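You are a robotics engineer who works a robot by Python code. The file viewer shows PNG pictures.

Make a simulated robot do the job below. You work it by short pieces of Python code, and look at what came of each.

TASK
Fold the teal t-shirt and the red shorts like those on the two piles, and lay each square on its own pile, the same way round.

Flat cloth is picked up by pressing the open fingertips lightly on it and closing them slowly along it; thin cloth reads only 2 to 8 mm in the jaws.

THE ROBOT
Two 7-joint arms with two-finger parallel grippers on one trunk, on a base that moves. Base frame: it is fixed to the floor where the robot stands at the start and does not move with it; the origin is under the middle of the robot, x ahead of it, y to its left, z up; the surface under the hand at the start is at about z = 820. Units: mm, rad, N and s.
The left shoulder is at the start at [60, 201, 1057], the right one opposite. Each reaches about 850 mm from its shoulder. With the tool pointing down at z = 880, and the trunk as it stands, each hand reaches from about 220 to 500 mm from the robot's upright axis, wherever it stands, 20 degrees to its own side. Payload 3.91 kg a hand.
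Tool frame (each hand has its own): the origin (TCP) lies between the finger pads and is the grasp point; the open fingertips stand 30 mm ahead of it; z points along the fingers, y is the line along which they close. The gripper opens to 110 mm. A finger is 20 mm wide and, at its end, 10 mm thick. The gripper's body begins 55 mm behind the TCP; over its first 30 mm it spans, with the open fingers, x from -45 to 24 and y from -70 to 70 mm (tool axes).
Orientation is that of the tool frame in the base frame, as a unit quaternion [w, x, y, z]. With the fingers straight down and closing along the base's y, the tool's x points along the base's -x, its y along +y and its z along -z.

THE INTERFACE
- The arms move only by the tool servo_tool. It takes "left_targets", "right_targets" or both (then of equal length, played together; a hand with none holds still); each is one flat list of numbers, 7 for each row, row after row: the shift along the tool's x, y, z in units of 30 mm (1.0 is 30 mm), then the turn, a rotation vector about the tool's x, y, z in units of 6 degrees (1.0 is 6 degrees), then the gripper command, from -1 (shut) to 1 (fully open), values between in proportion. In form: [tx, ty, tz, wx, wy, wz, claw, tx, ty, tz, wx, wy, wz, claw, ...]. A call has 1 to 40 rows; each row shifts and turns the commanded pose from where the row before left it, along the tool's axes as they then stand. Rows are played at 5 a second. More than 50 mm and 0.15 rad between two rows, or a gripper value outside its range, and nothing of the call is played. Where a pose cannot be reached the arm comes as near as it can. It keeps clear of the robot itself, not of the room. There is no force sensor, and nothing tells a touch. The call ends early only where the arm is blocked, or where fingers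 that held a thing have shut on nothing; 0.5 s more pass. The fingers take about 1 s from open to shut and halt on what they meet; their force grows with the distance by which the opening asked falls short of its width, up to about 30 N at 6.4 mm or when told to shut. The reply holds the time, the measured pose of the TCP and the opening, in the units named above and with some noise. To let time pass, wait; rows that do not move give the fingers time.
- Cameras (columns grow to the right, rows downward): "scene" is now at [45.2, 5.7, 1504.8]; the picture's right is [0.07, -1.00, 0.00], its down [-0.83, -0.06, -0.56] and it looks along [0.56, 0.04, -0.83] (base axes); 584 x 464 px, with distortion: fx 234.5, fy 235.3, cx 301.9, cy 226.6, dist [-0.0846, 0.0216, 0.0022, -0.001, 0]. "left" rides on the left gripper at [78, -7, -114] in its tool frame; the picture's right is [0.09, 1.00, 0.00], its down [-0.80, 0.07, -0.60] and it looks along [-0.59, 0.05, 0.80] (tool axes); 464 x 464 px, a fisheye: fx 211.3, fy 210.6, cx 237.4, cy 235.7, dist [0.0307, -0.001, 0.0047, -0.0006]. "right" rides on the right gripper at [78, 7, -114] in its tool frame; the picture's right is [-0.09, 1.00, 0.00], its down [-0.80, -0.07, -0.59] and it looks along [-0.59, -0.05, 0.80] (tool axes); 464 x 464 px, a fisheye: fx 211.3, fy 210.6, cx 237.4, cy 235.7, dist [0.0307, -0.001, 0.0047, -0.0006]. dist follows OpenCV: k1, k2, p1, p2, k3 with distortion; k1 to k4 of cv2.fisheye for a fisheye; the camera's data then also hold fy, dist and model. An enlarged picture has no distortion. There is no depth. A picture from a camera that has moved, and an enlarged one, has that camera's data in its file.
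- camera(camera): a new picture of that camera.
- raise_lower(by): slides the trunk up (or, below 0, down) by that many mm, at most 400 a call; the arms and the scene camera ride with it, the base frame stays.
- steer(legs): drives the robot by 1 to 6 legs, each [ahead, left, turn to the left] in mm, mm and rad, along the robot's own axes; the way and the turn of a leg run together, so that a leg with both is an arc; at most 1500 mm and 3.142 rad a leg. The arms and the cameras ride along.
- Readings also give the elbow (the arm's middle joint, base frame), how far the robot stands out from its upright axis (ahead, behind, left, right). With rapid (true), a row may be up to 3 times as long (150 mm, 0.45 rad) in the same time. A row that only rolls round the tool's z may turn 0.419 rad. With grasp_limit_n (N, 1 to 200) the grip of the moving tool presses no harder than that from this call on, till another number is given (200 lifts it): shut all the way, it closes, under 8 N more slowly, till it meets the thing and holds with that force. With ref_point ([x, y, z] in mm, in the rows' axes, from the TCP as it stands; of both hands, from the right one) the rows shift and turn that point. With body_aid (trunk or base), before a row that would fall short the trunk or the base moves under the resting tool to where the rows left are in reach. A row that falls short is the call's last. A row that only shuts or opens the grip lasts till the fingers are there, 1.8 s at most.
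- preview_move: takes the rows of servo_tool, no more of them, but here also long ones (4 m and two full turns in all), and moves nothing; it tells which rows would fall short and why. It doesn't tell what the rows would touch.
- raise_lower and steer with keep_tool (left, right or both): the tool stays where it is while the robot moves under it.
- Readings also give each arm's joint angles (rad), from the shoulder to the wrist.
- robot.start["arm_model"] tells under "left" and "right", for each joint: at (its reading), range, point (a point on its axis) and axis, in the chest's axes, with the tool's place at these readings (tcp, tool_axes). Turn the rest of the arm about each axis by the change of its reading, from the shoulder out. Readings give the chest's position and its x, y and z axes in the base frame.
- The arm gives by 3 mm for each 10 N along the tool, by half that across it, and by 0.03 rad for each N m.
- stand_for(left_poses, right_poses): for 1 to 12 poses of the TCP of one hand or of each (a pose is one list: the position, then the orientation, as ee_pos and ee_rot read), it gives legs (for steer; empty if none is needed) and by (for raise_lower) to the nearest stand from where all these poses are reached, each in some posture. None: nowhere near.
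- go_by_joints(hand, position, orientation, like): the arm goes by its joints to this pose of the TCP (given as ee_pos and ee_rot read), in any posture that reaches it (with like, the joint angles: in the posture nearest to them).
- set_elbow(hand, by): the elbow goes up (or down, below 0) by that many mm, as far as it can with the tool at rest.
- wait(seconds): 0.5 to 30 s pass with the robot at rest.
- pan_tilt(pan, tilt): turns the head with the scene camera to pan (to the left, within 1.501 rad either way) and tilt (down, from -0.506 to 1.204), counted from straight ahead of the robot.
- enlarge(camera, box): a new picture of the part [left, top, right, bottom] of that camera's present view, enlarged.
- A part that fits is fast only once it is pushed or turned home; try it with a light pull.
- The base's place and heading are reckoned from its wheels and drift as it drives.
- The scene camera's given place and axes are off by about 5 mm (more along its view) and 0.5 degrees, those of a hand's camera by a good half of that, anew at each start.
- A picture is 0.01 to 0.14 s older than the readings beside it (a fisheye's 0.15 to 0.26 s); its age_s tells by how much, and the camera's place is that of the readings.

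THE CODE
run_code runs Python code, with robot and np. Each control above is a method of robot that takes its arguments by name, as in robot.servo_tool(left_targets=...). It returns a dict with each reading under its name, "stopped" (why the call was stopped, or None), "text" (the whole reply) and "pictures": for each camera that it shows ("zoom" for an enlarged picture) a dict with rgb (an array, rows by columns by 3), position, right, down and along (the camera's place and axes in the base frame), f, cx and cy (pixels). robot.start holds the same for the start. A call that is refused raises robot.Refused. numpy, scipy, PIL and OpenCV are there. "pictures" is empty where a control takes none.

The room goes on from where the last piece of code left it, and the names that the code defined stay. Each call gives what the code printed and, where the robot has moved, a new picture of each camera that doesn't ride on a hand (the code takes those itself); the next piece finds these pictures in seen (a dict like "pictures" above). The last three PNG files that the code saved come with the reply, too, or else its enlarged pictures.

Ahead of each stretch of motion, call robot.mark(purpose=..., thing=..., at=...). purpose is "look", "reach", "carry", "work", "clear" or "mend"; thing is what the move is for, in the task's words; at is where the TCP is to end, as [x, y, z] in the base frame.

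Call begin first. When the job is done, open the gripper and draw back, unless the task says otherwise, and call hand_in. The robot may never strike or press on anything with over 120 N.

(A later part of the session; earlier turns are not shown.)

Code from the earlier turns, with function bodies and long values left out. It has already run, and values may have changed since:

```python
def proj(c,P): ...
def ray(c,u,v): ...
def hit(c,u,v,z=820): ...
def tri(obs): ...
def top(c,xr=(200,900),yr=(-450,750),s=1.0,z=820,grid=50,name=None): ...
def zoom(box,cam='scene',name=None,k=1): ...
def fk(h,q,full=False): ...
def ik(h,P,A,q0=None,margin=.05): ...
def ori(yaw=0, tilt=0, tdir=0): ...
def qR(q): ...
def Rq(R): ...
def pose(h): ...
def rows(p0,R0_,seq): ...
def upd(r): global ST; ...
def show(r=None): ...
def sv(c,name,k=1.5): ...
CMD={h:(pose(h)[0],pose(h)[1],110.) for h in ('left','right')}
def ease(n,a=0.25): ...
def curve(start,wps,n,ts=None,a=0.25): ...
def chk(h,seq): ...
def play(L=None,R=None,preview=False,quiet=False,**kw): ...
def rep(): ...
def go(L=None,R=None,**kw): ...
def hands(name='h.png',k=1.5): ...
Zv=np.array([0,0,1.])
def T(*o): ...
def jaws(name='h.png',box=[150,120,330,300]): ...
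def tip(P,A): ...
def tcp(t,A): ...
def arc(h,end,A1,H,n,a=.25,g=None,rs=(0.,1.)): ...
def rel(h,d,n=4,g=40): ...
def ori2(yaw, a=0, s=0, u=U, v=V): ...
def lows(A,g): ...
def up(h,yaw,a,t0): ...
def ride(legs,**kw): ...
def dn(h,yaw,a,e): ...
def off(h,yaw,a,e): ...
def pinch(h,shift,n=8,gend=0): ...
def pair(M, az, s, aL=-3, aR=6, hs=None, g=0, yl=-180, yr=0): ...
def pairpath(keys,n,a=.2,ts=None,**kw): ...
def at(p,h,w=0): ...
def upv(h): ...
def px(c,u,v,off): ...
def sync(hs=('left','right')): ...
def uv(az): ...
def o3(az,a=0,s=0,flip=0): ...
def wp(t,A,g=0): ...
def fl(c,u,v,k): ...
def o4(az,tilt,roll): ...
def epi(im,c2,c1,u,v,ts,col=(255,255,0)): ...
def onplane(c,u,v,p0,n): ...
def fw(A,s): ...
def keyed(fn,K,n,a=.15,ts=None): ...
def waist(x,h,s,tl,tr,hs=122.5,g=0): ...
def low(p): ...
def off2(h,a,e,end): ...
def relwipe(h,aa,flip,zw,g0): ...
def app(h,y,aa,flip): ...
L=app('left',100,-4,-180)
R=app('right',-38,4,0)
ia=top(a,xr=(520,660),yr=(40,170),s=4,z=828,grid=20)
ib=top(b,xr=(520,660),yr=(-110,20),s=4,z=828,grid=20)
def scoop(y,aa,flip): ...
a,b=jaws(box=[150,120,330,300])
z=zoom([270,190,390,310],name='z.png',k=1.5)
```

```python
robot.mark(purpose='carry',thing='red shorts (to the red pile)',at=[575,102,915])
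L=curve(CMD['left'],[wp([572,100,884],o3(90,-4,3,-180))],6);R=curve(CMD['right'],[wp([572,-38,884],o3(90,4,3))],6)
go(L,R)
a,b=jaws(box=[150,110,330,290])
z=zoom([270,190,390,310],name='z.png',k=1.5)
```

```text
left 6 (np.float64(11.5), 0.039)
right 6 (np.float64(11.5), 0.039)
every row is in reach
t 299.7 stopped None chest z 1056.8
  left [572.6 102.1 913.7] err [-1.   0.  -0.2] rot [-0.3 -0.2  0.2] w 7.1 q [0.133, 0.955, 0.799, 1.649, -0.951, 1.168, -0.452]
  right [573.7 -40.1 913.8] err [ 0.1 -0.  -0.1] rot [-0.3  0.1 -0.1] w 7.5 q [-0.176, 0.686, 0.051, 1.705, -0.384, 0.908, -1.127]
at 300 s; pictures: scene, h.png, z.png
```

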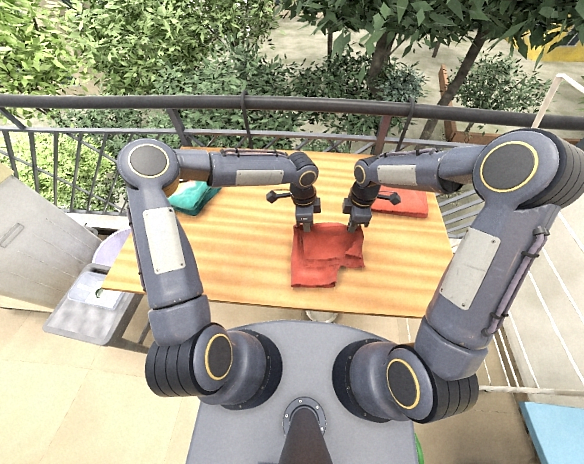

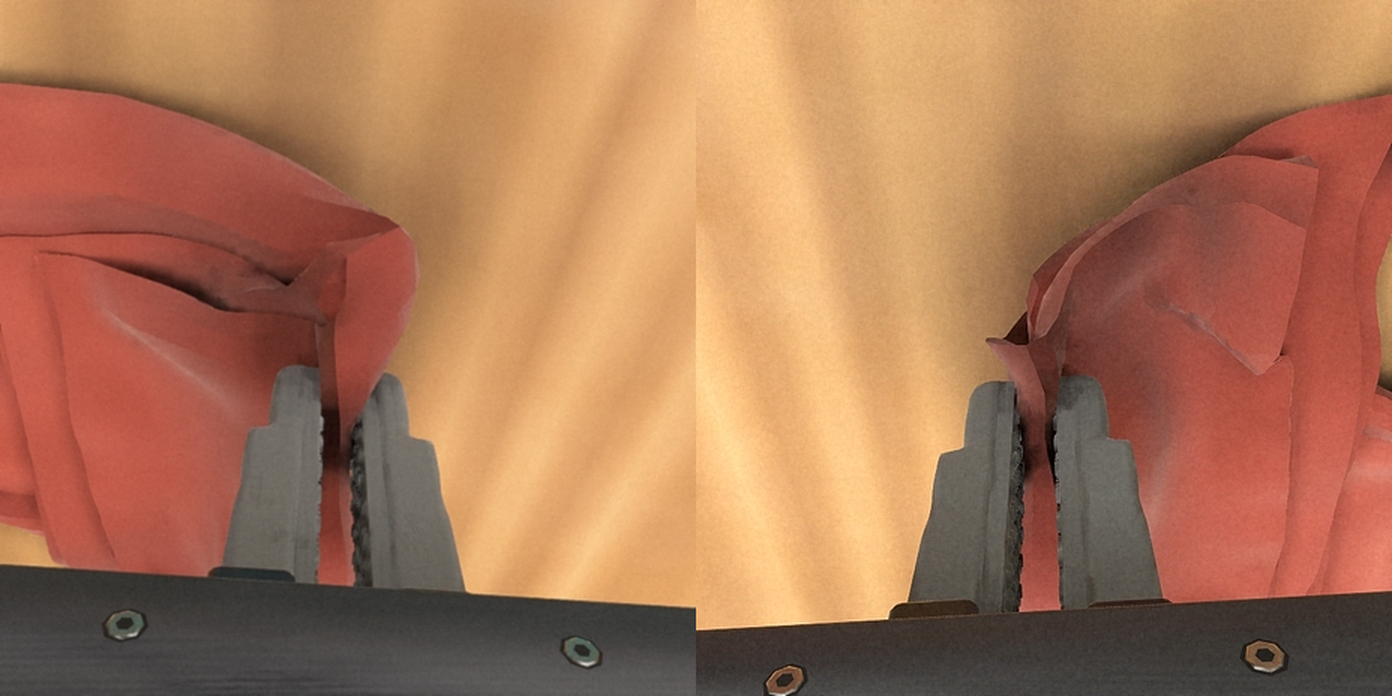

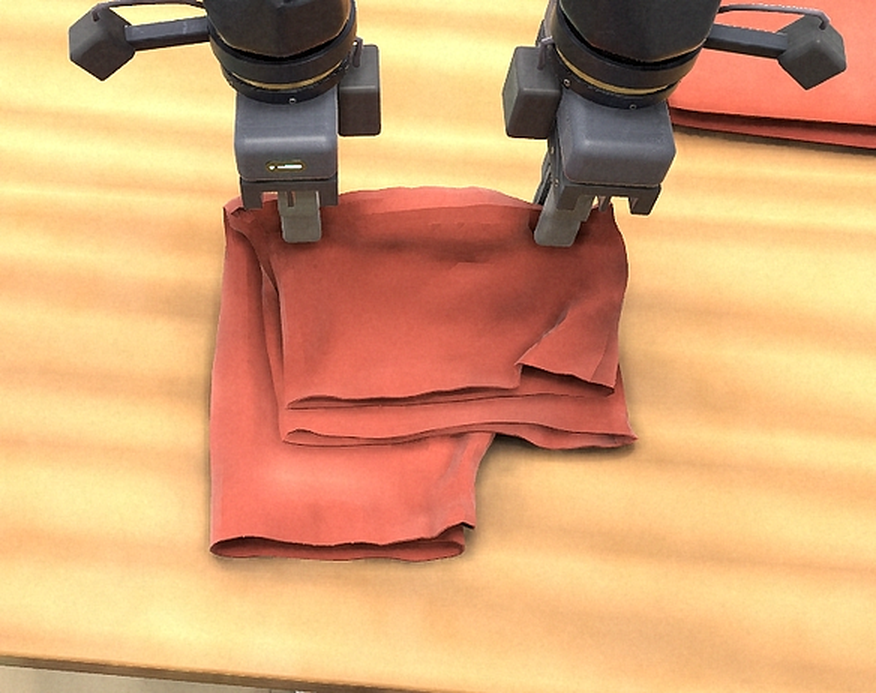

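```python
robot.mark(purpose='carry',thing='red shorts (to the red pile)',at=[585,102,995])
L=curve(CMD['left'],[wp([592,100,968],o3(90,-4,-14,-180))],7);R=curve(CMD['right'],[wp([592,-38,968],o3(90,4,-14))],7)
go(L,R)
a,b=jaws(box=[150,110,330,290])
z=zoom([270,170,390,290],name='z.png',k=1.5)
show()
```

```text
left 7 (np.float64(14.3), 0.051)
right 7 (np.float64(14.3), 0.051)
every row is in reach
t 301.5 stopped None chest z 1057.0
  left [584.2 102.3 997.1] err [-0.6  0.2  0.1] rot [-0.1  0.   0.1] w 7.1 q [0.087, 0.733, 0.85, 1.745, -1.059, 1.121, -0.346]
  right [584.1 -39.9 997.2] err [-0.7  0.2  0.2] rot [ 0.  -0.1 -0.2] w 7.3 q [-0.272, 0.44, 0.037, 1.822, -0.49, 0.78, -1.03]
t 301.5 stopped None base [114.8, 97.4, -0.045] chest [113.7, 97.4, 1057.0]
left [584.2, 102.3, 997.1] [0.111, 0.704, 0.699, 0.061] w 7.1 q [0.087, 0.733, 0.85, 1.745, -1.059, 1.121, -0.346] el [411.0, 390.0, 1287.0]
right [584.1, -39.9, 997.2] [-0.111, 0.703, -0.699, 0.062] w 7.3 q [-0.272, 0.44, 0.037, 1.822, -0.49, 0.78, -1.03] el [297.0, -181.0, 1358.0]
at 302 s; pictures: scene, h.png, z.png
```

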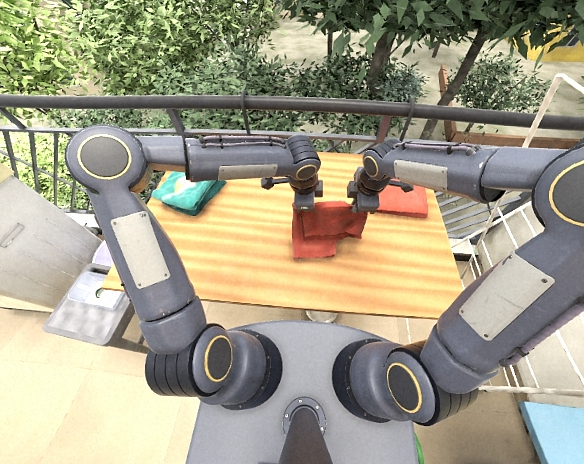

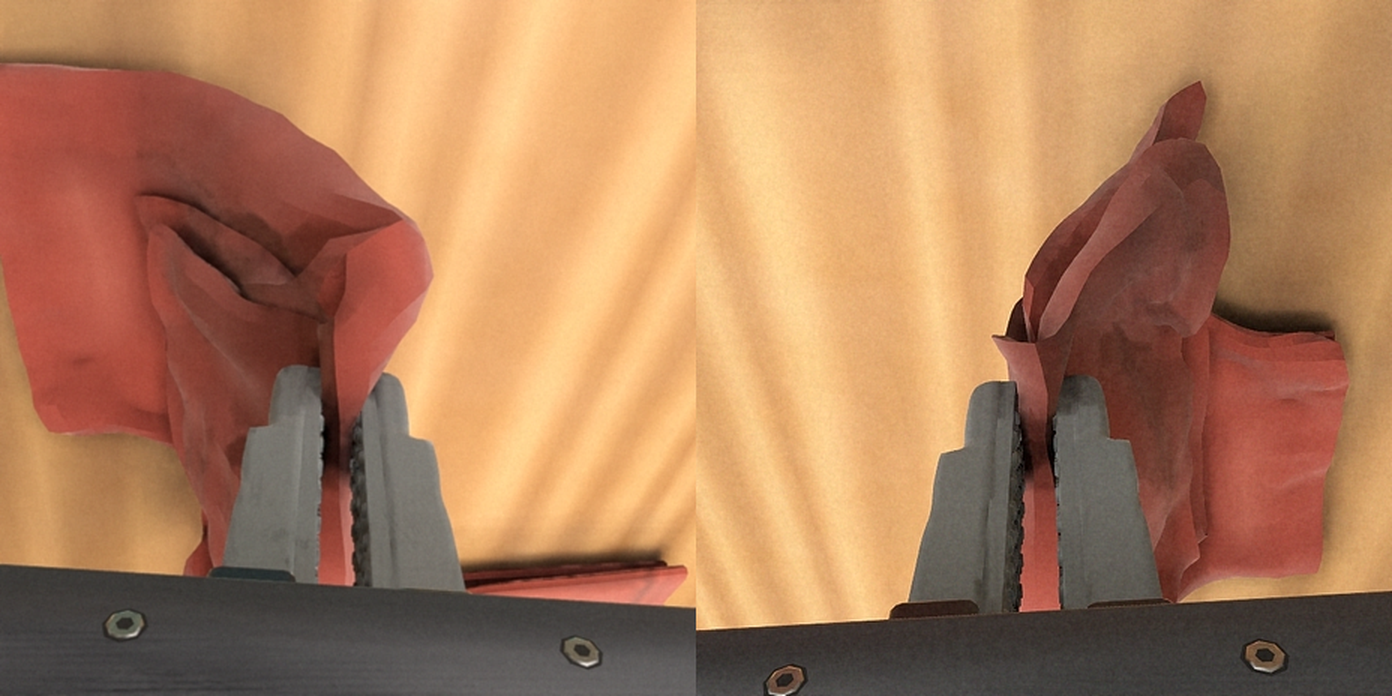

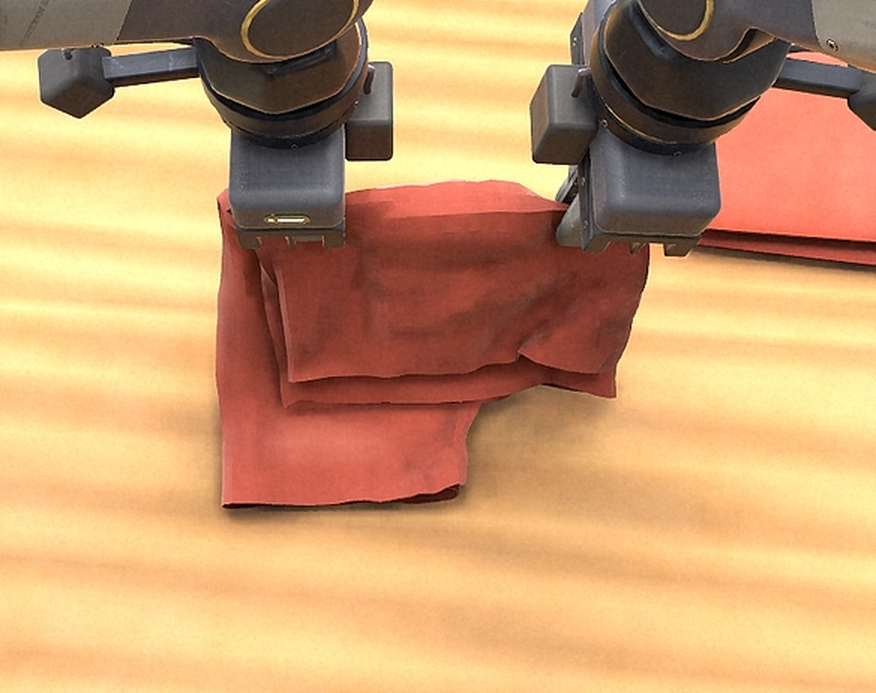

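```python
robot.mark(purpose='carry',thing='red shorts (to the red pile)',at=[665,-30,1095])
L=curve(CMD['left'],[wp([622,96,1030],o3(90,-4,-25,-180)),wp([685,76,1072],o3(90,-5,-36,-180))],10)
R=curve(CMD['right'],[wp([622,-42,1030],o3(90,4,-25)),wp([685,-62,1072],o3(90,3,-36))],10)
go(L,R)
ride([[0,-105,0]])
show()
a2,b2=hands()
z=zoom([240,120,420,300],name='z.png',k=1.5)
```

```text
left 10 (np.float64(17.8), 0.05)
right 10 (np.float64(17.8), 0.05)
every row is in reach
t 304.6 stopped None chest z 1057.4
  left [ 666.6   79.5 1095.7] err [-0.8  0.9 -0.5] rot [-0.3  0.1  0.2] w 7.0 q [-0.031, 0.679, 0.817, 1.566, -1.292, 1.079, -0.339]
  right [ 666.8  -63.3 1096.7] err [-0.6  0.3  0.5] rot [-0.1 -0.2 -0.3] w 7.1 q [-0.307, 0.361, -0.005, 1.679, -0.665, 0.644, -0.993]
base [ 1.147e+02  9.740e+01 -4.500e-02] -> [108.1, -11.2, -0.043] None
t 306.5 stopped None chest z 1057.4
  left [ 661.9  -26.6 1095.6] err [-0.8  0.9 -0.5] rot [-0.3  0.1  0.2] w 7.0 q [-0.031, 0.679, 0.817, 1.567, -1.293, 1.079, -0.337]
  right [ 662.4 -169.5 1096.5] err [-0.6  0.3  0.5] rot [-0.1 -0.2 -0.3] w 7.1 q [-0.305, 0.361, -0.003, 1.677, -0.661, 0.646, -0.998]
t 306.5 stopped None base [108.1, -11.2, -0.043] chest [109.2, -9.4, 1057.4]
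left [661.9, -26.6, 1095.6] [0.249, 0.68, 0.664, 0.187] w 7.0 q [-0.031, 0.679, 0.817, 1.567, -1.293, 1.079, -0.337] el [392.0, 264.0, 1307.0]
right [662.4, -169.5, 1096.5] [-0.235, 0.677, -0.667, 0.202] w 7.1 q [-0.305, 0.361, -0.003, 1.677, -0.661, 0.646, -0.998] el [268.0, -293.0, 1367.0]
at 309 s; pictures: scene, h.png, z.png
```

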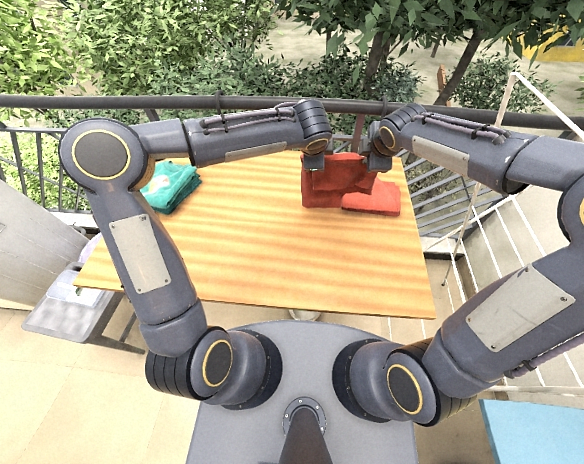

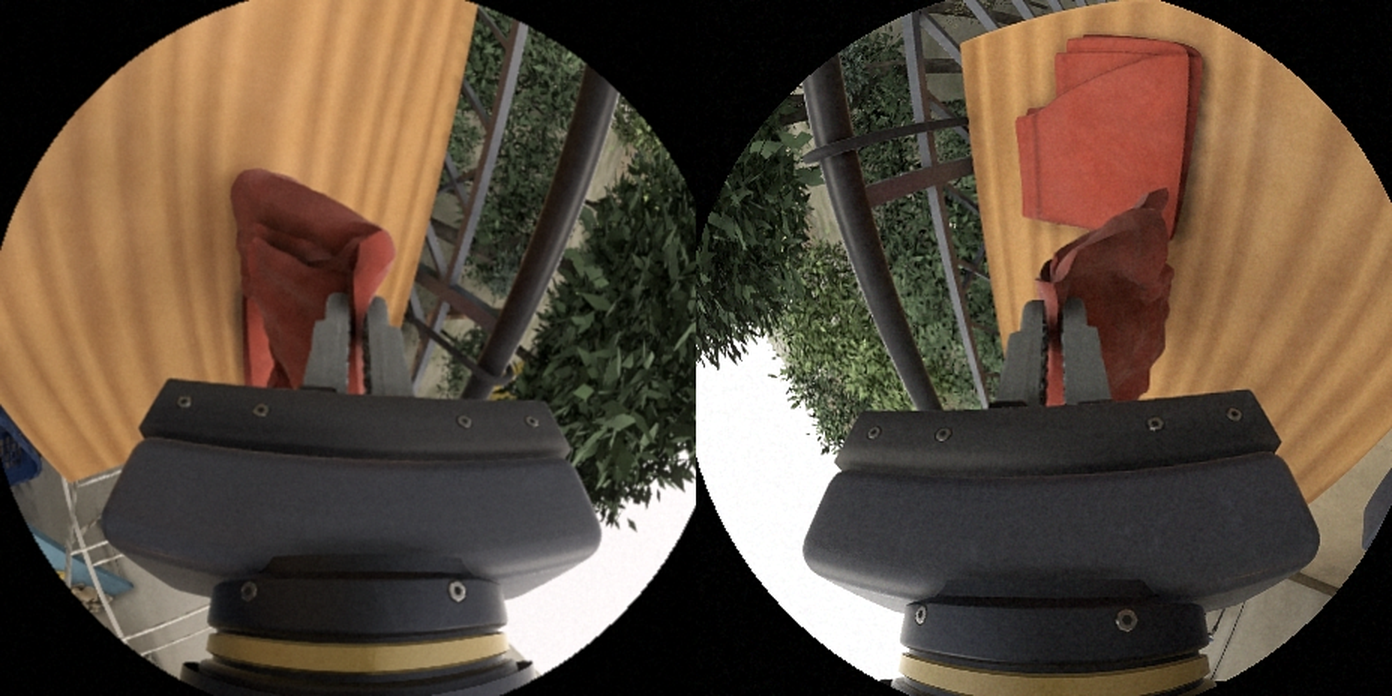

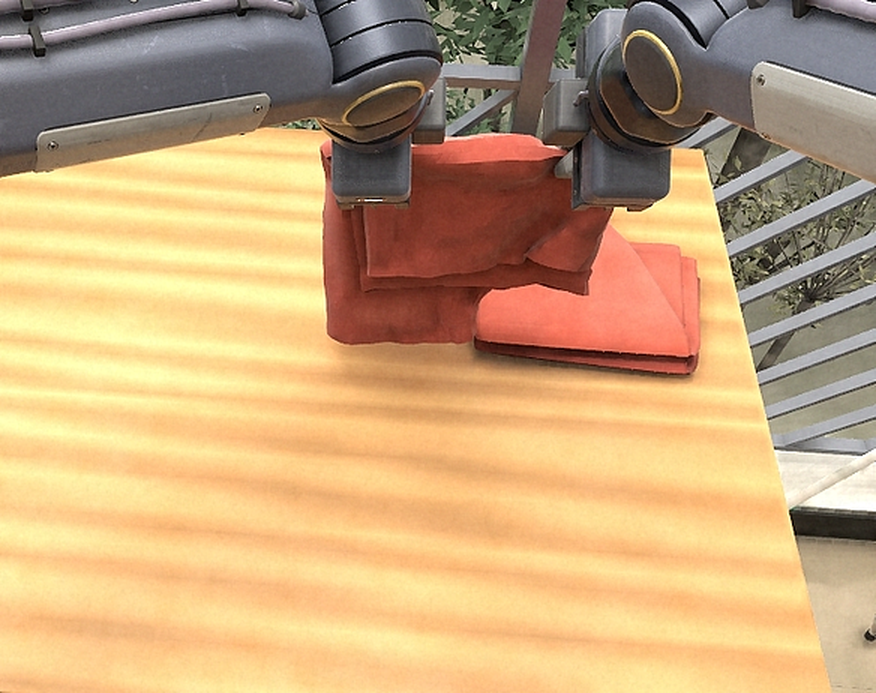

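```python
b=zoom([190,10,360,180],cam='right');a=zoom([130,90,290,250],cam='left')
z=zoom([290,140,410,225],name='z.png',k=1.6)
sv(np.hstack([a['rgb'],b['rgb']]),'h.png',1.6)
ib=top(b,xr=(640,960),yr=(-410,-90),s=2.2,z=840,grid=20);iz=top(z,xr=(640,960),yr=(-410,-90),s=2.2,z=840,grid=20)
sv(np.hstack([ib,iz]),'t.png',1)
```

```text
at 309 s; pictures: z.png, h.png, t.png
```

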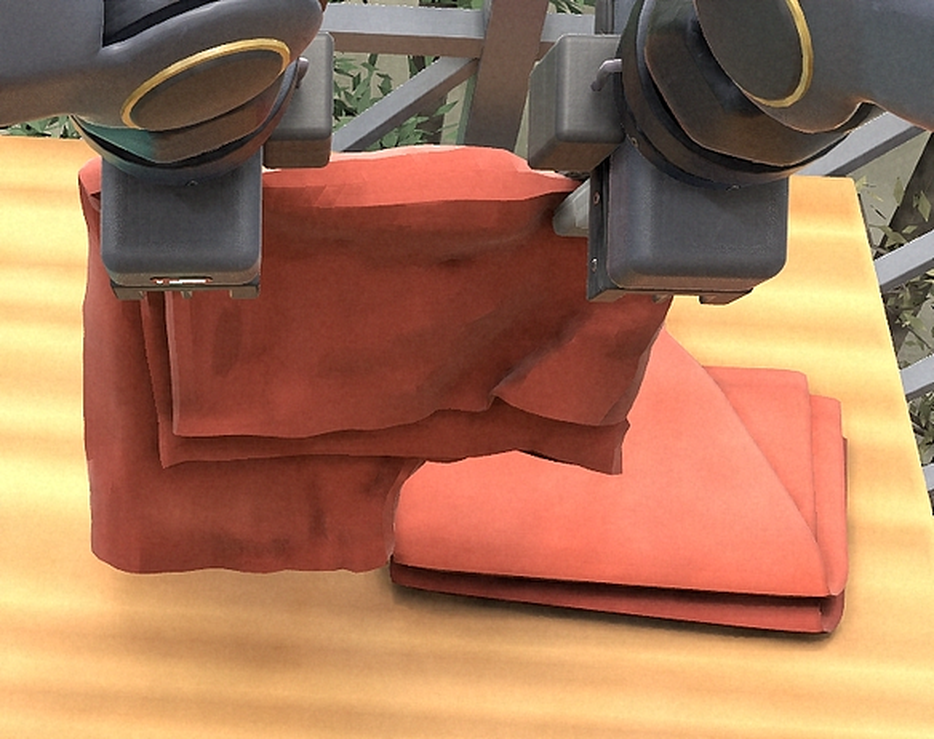

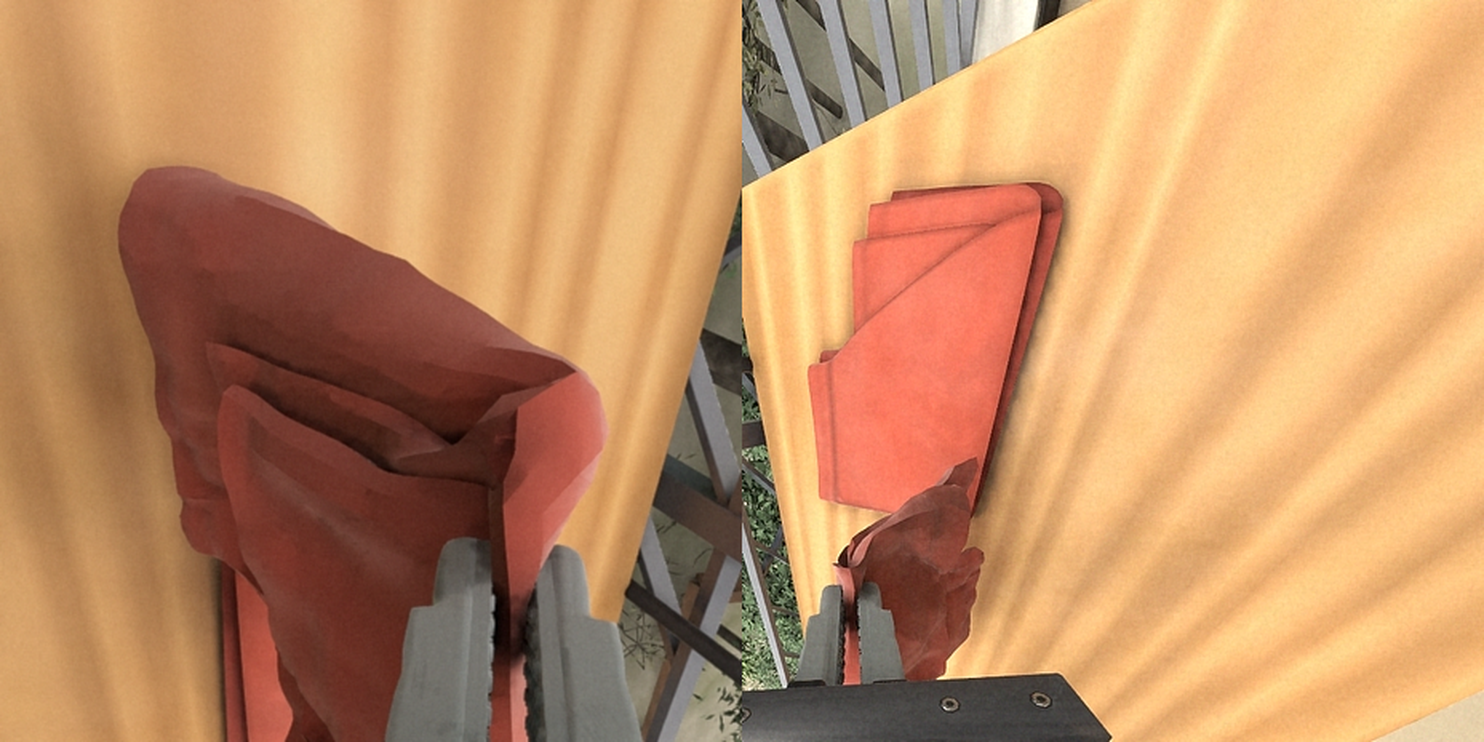

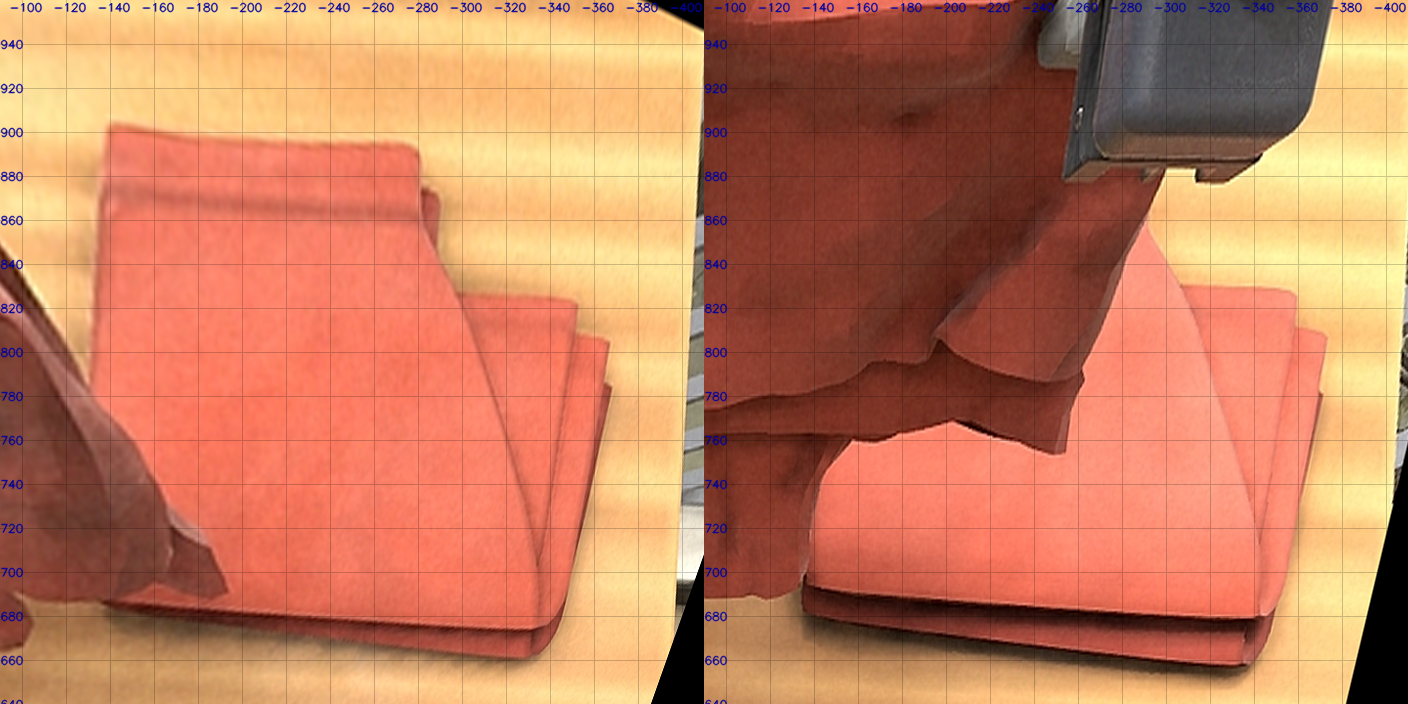

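```python
print('bottom left',T((z,97,553,1.6),(a,135,182,1.6)))
print('crotch',T((z,84,190,1.6),(a,578,372,1.6)))
print('inner hem',T((z,165,468,1.6),(a,208,344,1.6)))
print('outer hem',T((z,176,436,1.6),(a,232,386,1.6)))
print('inner leg outer corner',T((z,620,474,1.6),(b,976-742,458,1.6)))
print('bottom right',T((z,385,568,1.6),(a,190,548,1.6)))
for h in CMD: print(h,tip(*CMD[h][:2]))
# rail
c=robot.camera(camera='scene')['pictures']['scene']
for zz in (1000,1050,1100,1150): print(zz,hit(c,360,108,zz).round(0),hit(b2,(905-696)/1.5,370/1.5,zz).round(0),hit(b2,(840-696)/1.5,150/1.5,zz).round(0))
```

```text
bottom left (array([667.3,   7.2, 874.2]), array([1.7, 1.7]))
crotch (array([ 694.7,   10.8, 1061.6]), array([2.2, 2.2]))
inner hem (array([663.9, -22.3, 936.4]), array([1.3, 1.3]))
outer hem (array([662.2, -26.4, 958.4]), array([1.1, 1.1]))
inner leg outer corner (array([ 658.7, -212.5,  946.9]), array([1.5, 1.5]))
bottom right (array([ 660.2, -124.4,  876.5]), array([1., 1.]))
left [ 680.3  -30.1 1071.9]
right [ 680.53200469 -168.17327799 1071.75248623]
1000 [1091. -220. 1000.] [1172.  161. 1000.] [1090. -295. 1000.]
1050 [ 998. -199. 1050.] [1012.   47. 1050.] [ 953. -284. 1050.]
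1100 [ 906. -178. 1100.] [ 852.  -68. 1100.] [ 815. -272. 1100.]
1150 [ 813. -157. 1150.] [ 692. -182. 1150.] [ 678. -260. 1150.]
at 309 s; pictures: none, as the robot has not moved
```

```python
th=np.radians(-3.8);Dd=np.array([np.cos(th),np.sin(th),0]);Ll=np.array([-np.sin(th),np.cos(th),0]);O=np.array([685,-126,840.])
HS=69.0
def key(p,h,s,aL,aR,off=114): return list(O+p*Dd-off*Ll+h*Zv)+[86.2,s,aL,aR]
M0=(tip(*CMD['left'][:2])+tip(*CMD['right'][:2]))/2
keys=[list(M0)+[90.1,-36,-5,3],[790,-200,1070,87.5,-50,-7,2],key(238,214,-62,-9,0)]
L,R=pairpath(keys,17,a=.3)
print(L[-1][0],R[-1][0])
robot.mark(purpose='carry',thing='red shorts (to the red pile)',at=[float(x) for x in L[-1][0].round()])
play(L,R,preview=True)
```

```text
[ 893.70065699 -180.25765979 1067.91074766] [ 883.91843354 -322.61536557 1068.08414688]
left 17 (np.float64(21.8), 0.037)
right 17 (np.float64(21.3), 0.036)
every row is in reach
at 309 s; pictures: scene
```

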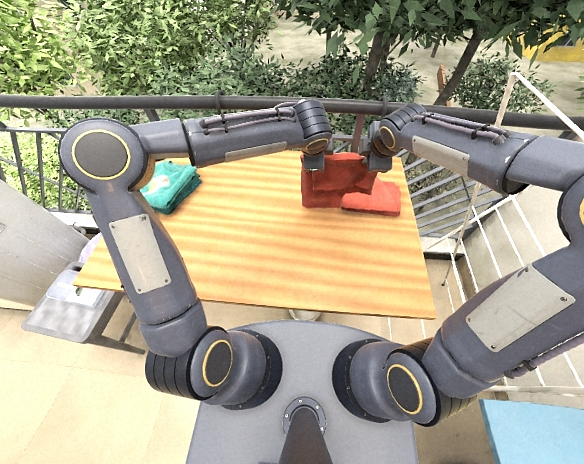

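```python
k2=[key(238,214,-62,-9,0),key(234,196,-61,-9,0),key(204,165,-57,-8,0),key(182,140,-54,-7,1),key(132,100,-48,-6,2),key(88,60,-41,-5,3),key(46,29,-34,-4,4),key(19,15,-30,-4,4)]
L2,R2=pairpath(k2,22,a=.2)
print(play(L+L2,R+R2,preview=True))
play(L,R)
show()
a2,b2=hands()
z=zoom([300,100,440,230],name='z.png',k=1.5)
```

```text
left 39 (np.float64(21.8), 0.038)
right 39 (np.float64(21.3), 0.038)
every row is in reach
True
t 312.6 stopped None chest z 1057.6
  left [ 893.3 -180.2 1067.7] err [-0.4  0.1 -0.2] rot [-0.1 -0.1  0.3] w 7.0 q [-0.408, 1.419, 0.644, 0.405, -1.614, 0.693, -0.686]
  right [ 882.5 -323.7 1069.1] err [-1.4 -1.1  1. ] rot [-0.  -0.5 -0.1] w 7.0 q [0.028, 0.831, -0.054, 1.07, -0.723, 0.155, -1.152]
t 312.6 stopped None base [108.1, -11.2, -0.041] chest [110.3, -10.1, 1057.6]
left [893.3, -180.2, 1067.7] [0.421, 0.649, 0.556, 0.303] w 7.0 q [-0.408, 1.419, 0.644, 0.405, -1.614, 0.693, -0.686] el [478.0, 69.0, 1151.0]
right [882.5, -323.7, 1069.1] [0.354, -0.584, 0.625, -0.379] w 7.0 q [0.028, 0.831, -0.054, 1.07, -0.723, 0.155, -1.152] el [403.0, -309.0, 1269.0]
at 314 s; pictures: scene, h.png, z.png
```

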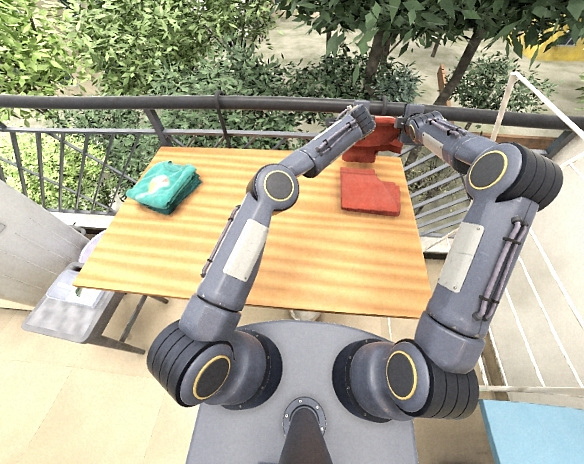

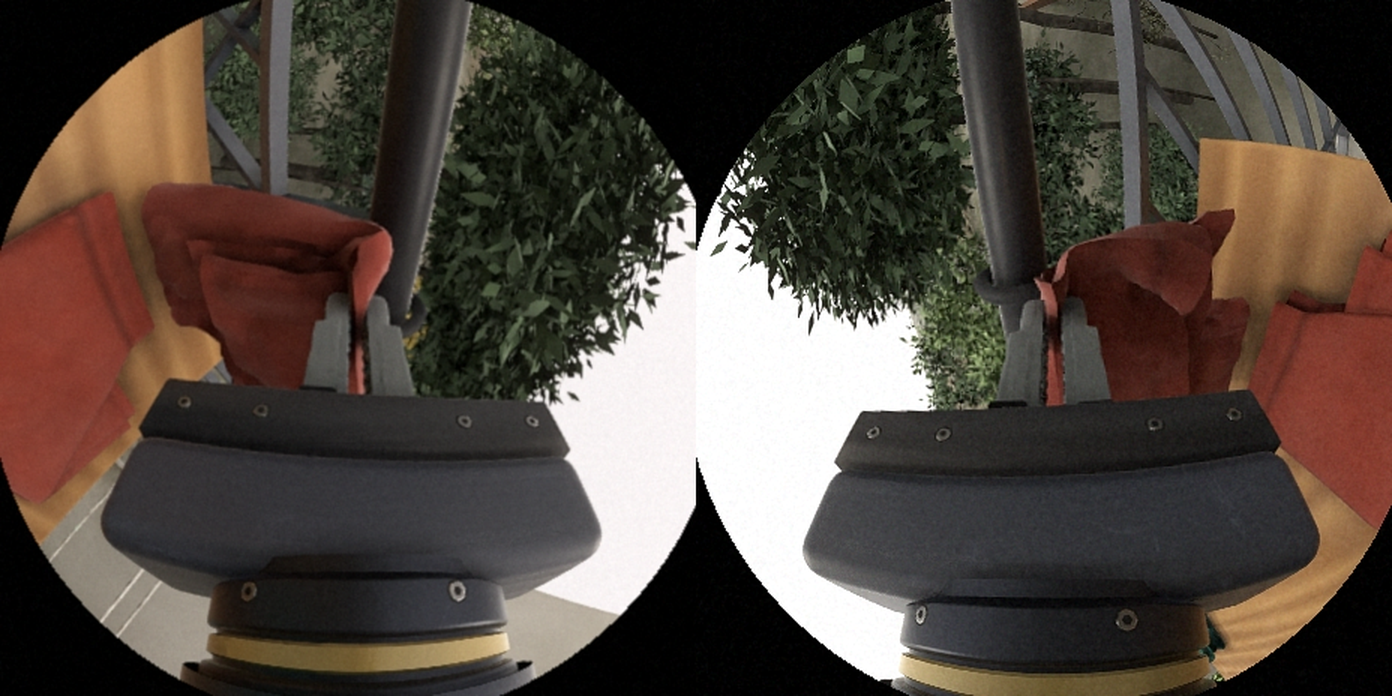

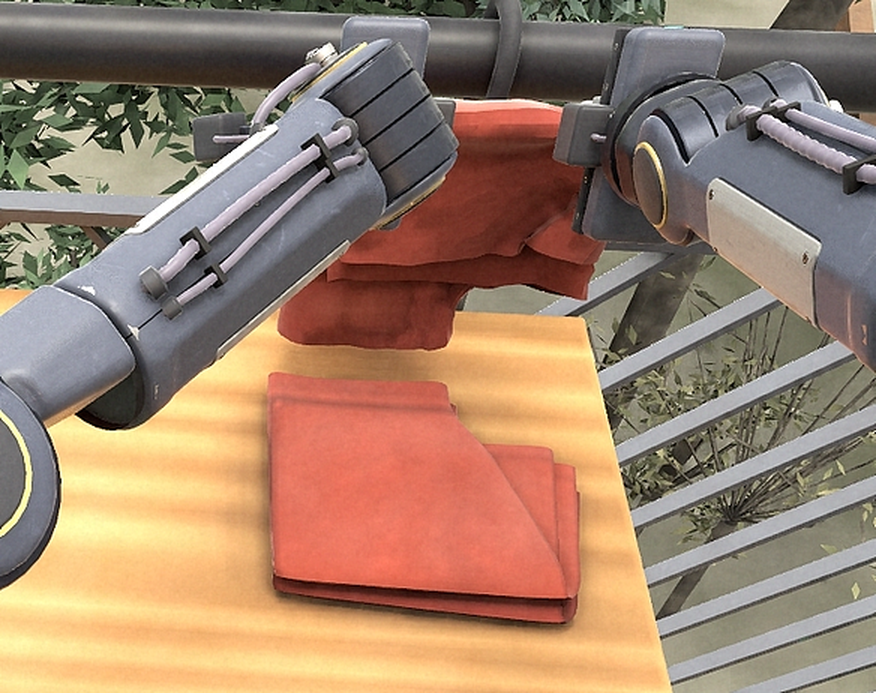

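```python
z=zoom([335,135,405,190],name='z.png',k=1.6)
a=zoom([50,100,170,240],cam='left');b=zoom([310,130,430,270],cam='right')
sv(np.hstack([a['rgb'],b['rgb']]),'h.png',1.6)
```

```text
at 314 s; pictures: z.png, h.png
```

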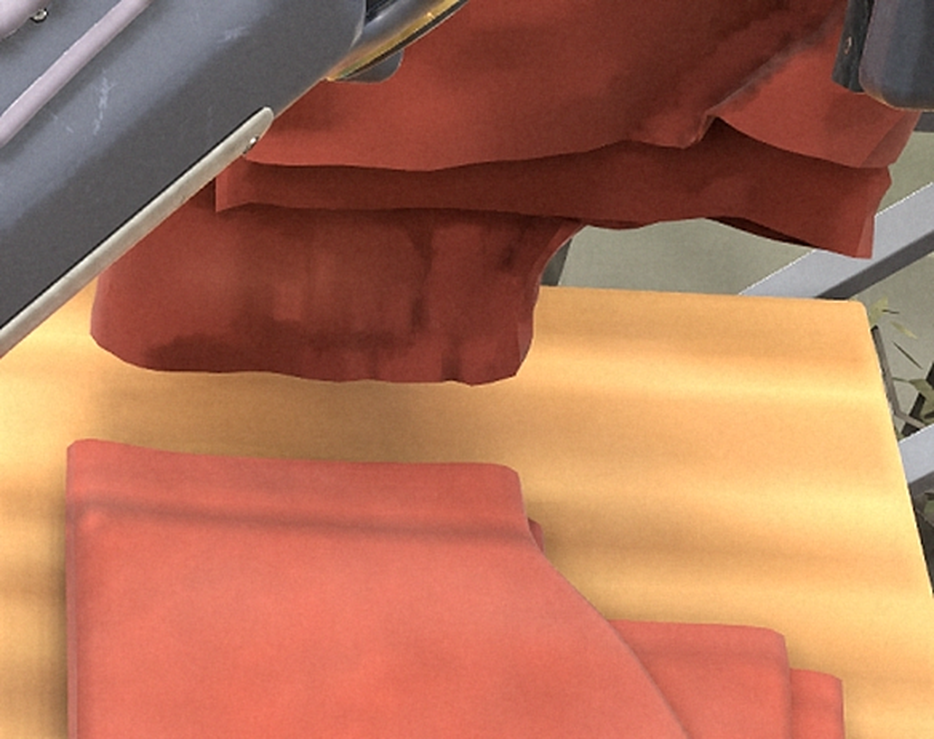

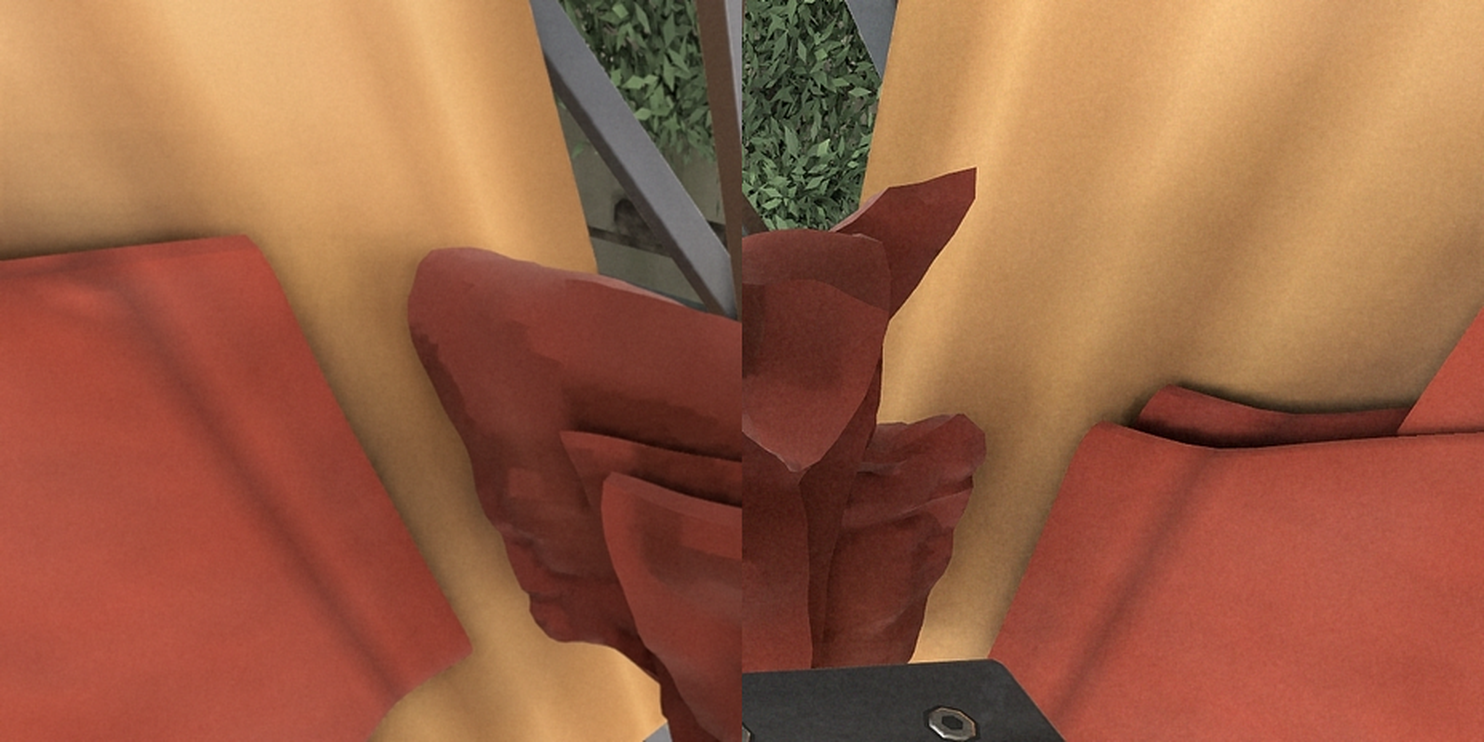

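```python
def pf(P): P=np.array(P,float)-O;return np.array([P@Dd,P@Ll,P[2]]).round(1)
for n_,o in dict(wl=((z,92,335,1.6),(a,440,250,1.6)),wr=((z,517,376,1.6),(b,983-742,440,1.6)),wr2=((z,517,376,1.6),(a,548,637,1.6)),
   pl=((z,70,443,1.6),(a,246,237,1.6)),pr=((z,515,468,1.6),(b,1097-742,425,1.6)),pr2=((a,471,648,1.6),(b,1097-742,425,1.6)),
   hem=((z,217,211,1.6),(a,561,433,1.6)),hemr=((z,870,257,1.6),(b,976-742,168,1.6))).items():
    p,e=T(*o);print(n_,p,e,pf(p))
for h in CMD: print(h,pf(tip(*CMD[h][:2])))
```

```text
wl [ 944.7 -152.8  850.9] [1.5 1.5] [260.9  -9.5  10.9]
wr [ 902.  -280.1  874.9] [1.1 1.1] [ 226.7 -139.4   34.9]
wr2 [ 913.8 -284.3  862.1] [1.7 1.7] [ 238.8 -142.8   22.1]
pl [ 901.5 -143.4  843.2] [1.9 1.9] [217.2  -3.    3.2]
pr [ 883.6 -283.5  851.9] [0.7 0.7] [ 208.6 -144.    11.9]
pr2 [ 889.  -280.4  843.6] [2.4 2.4] [ 213.8 -140.5    3.6]
hem [ 918.6 -179.8  920.1] [0.9 0.9] [236.7 -38.2  80.1]
hemr [ 890.  -367.6  930.8] [0.4 0.4] [ 220.6 -227.5   90.8]
left [238. -45. 214.]
right [ 238. -183.  214.]
at 314 s; pictures: none, as the robot has not moved
```

```python
O=np.array([685,-126,843.])
k2=[key(238,211,-62,-9,0),key(234,193,-61,-9,0,113),key(204,163,-57,-8,0,112.5),key(182,138,-54,-7,1,112.5),key(132,99,-48,-6,2,112.5),key(88,60,-41,-5,3,112.5),key(46,29,-34,-4,4,112.5),key(19,15,-30,-4,4,112.5)]
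L2,R2=pairpath(k2,22,a=.2)
robot.mark(purpose='carry',thing='red shorts (lay on the red pile)',at=[float(x) for x in L2[-1][0].round()])
for i,(l,r) in enumerate(zip(L2,R2)): print(i,pf((tip(l[0],l[1])+tip(r[0],r[1]))/2),low(l),low(r))
go(L2[:13],R2[:13])
z=zoom([325,130,425,225],name='z.png',k=1.6)
a2,b2=hands()
```

```text
0 [ 237.5 -113.7  206.6] 1025.8 1028.1
1 [ 235.9 -113.3  198.8] 1018.8 1021.1
2 [ 232.  -112.8  189. ] 1010.4 1012.7
3 [ 222.  -112.6  178.3] 1002.2 1004.6
4 [ 208.9 -112.5  167.7] 994.8 997.0
5 [ 197.9 -112.5  156. ] 986.0 988.2
6 [ 187.6 -112.5  143.9] 976.6 978.6
7 [ 176.4 -112.5  132.9] 968.5 970.3
8 [ 164.  -112.5  123. ] 961.4 963.1
9 [ 151.1 -112.5  113.6] 954.8 956.4
10 [ 138.3 -112.5  104.1] 948.3 949.8
11 [ 126.1 -112.5   94. ] 941.4 942.8
12 [ 114.3 -112.5   83.3] 934.3 935.5
13 [ 102.6 -112.5   72.6] 927.3 928.3
14 [  90.6 -112.5   62.1] 920.7 921.6
15 [  78.3 -112.5   52.2] 914.7 915.3
16 [  65.7 -112.5   42.4] 909.1 909.4
17 [  52.7 -112.5   33.2] 904.0 904.1
18 [  40.  -112.5   25.5] 899.9 899.9
19 [  29.9 -112.5   20.1] 897.3 897.3
20 [  22.8 -112.5   16.7] 895.8 895.8
21 [  19.  -112.5   15. ] 895.0 895.0
left 13 (np.float64(16.1), 0.032)
right 13 (np.float64(16.1), 0.032)
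every row is in reach
t 317.0 stopped None chest z 1057.3
  left [ 775.1 -172.3  947.5] err [-0.1  0.3  0.2] rot [-0.4 -0.2  0.2] w 6.8 q [-0.3, 1.276, 0.59, 1.061, -1.714, 0.857, -0.195]
  right [ 764.4 -314.8  947.8] err [-1.3 -0.3  0.4] rot [-0.2 -0.4 -0.3] w 7.0 q [0.038, 0.719, -0.14, 1.532, -0.737, 0.077, -1.107]
at 317 s; pictures: scene, z.png, h.png
```

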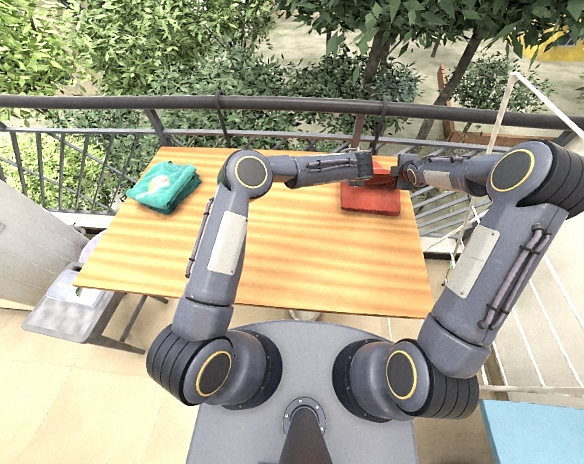

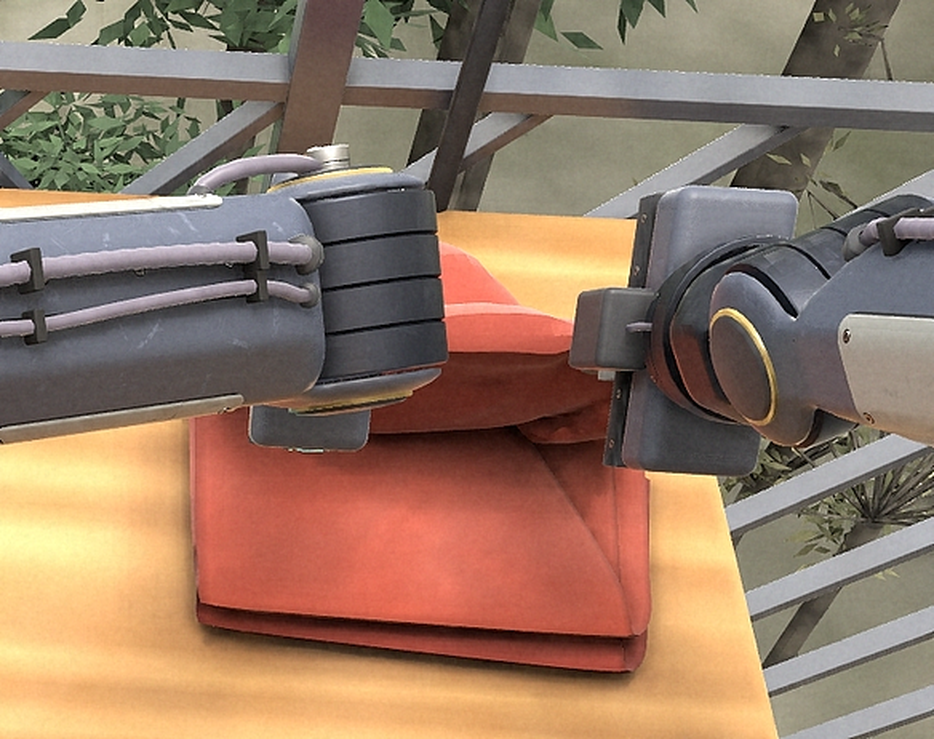

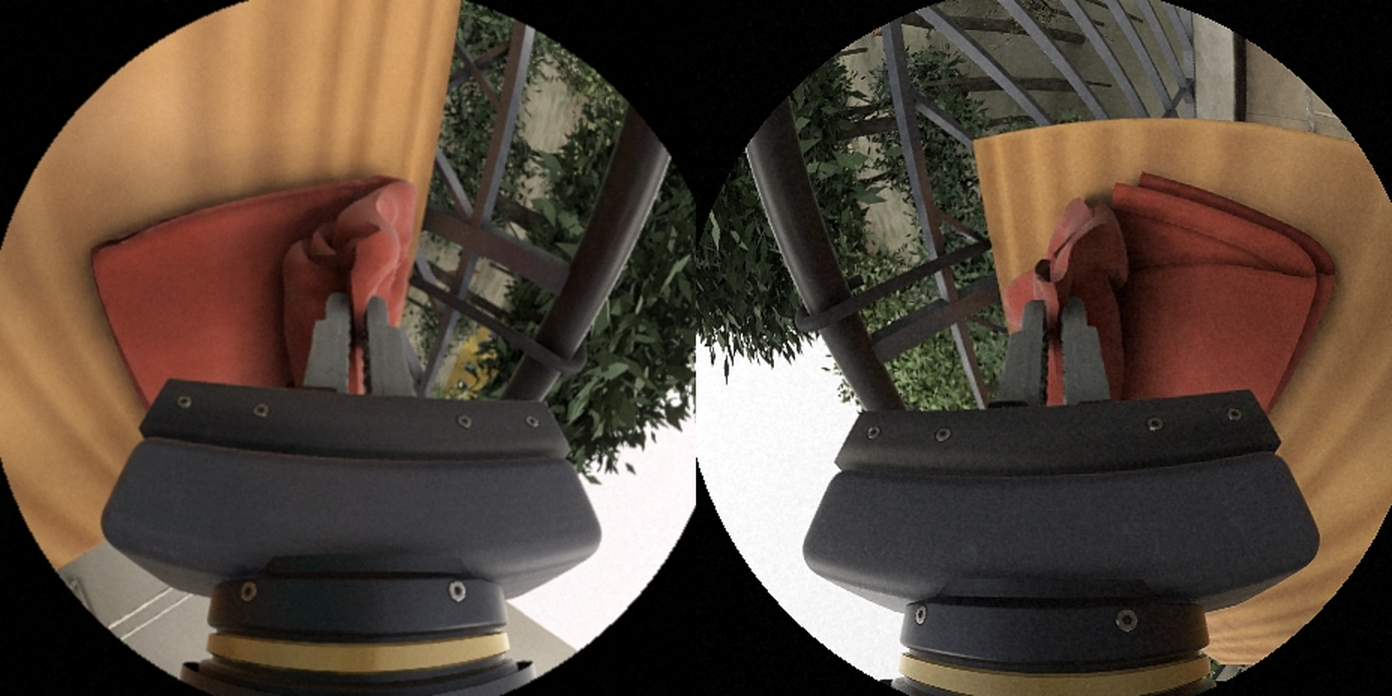

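```python
a=zoom([160,100,310,250],cam='left');b=zoom([180,100,330,250],cam='right')
sv(np.hstack([a['rgb'],b['rgb']]),'h.png',1.6)
z=zoom([360,160,405,195],name='z.png',k=1.4)
```

```text
at 317 s; pictures: h.png, z.png
```

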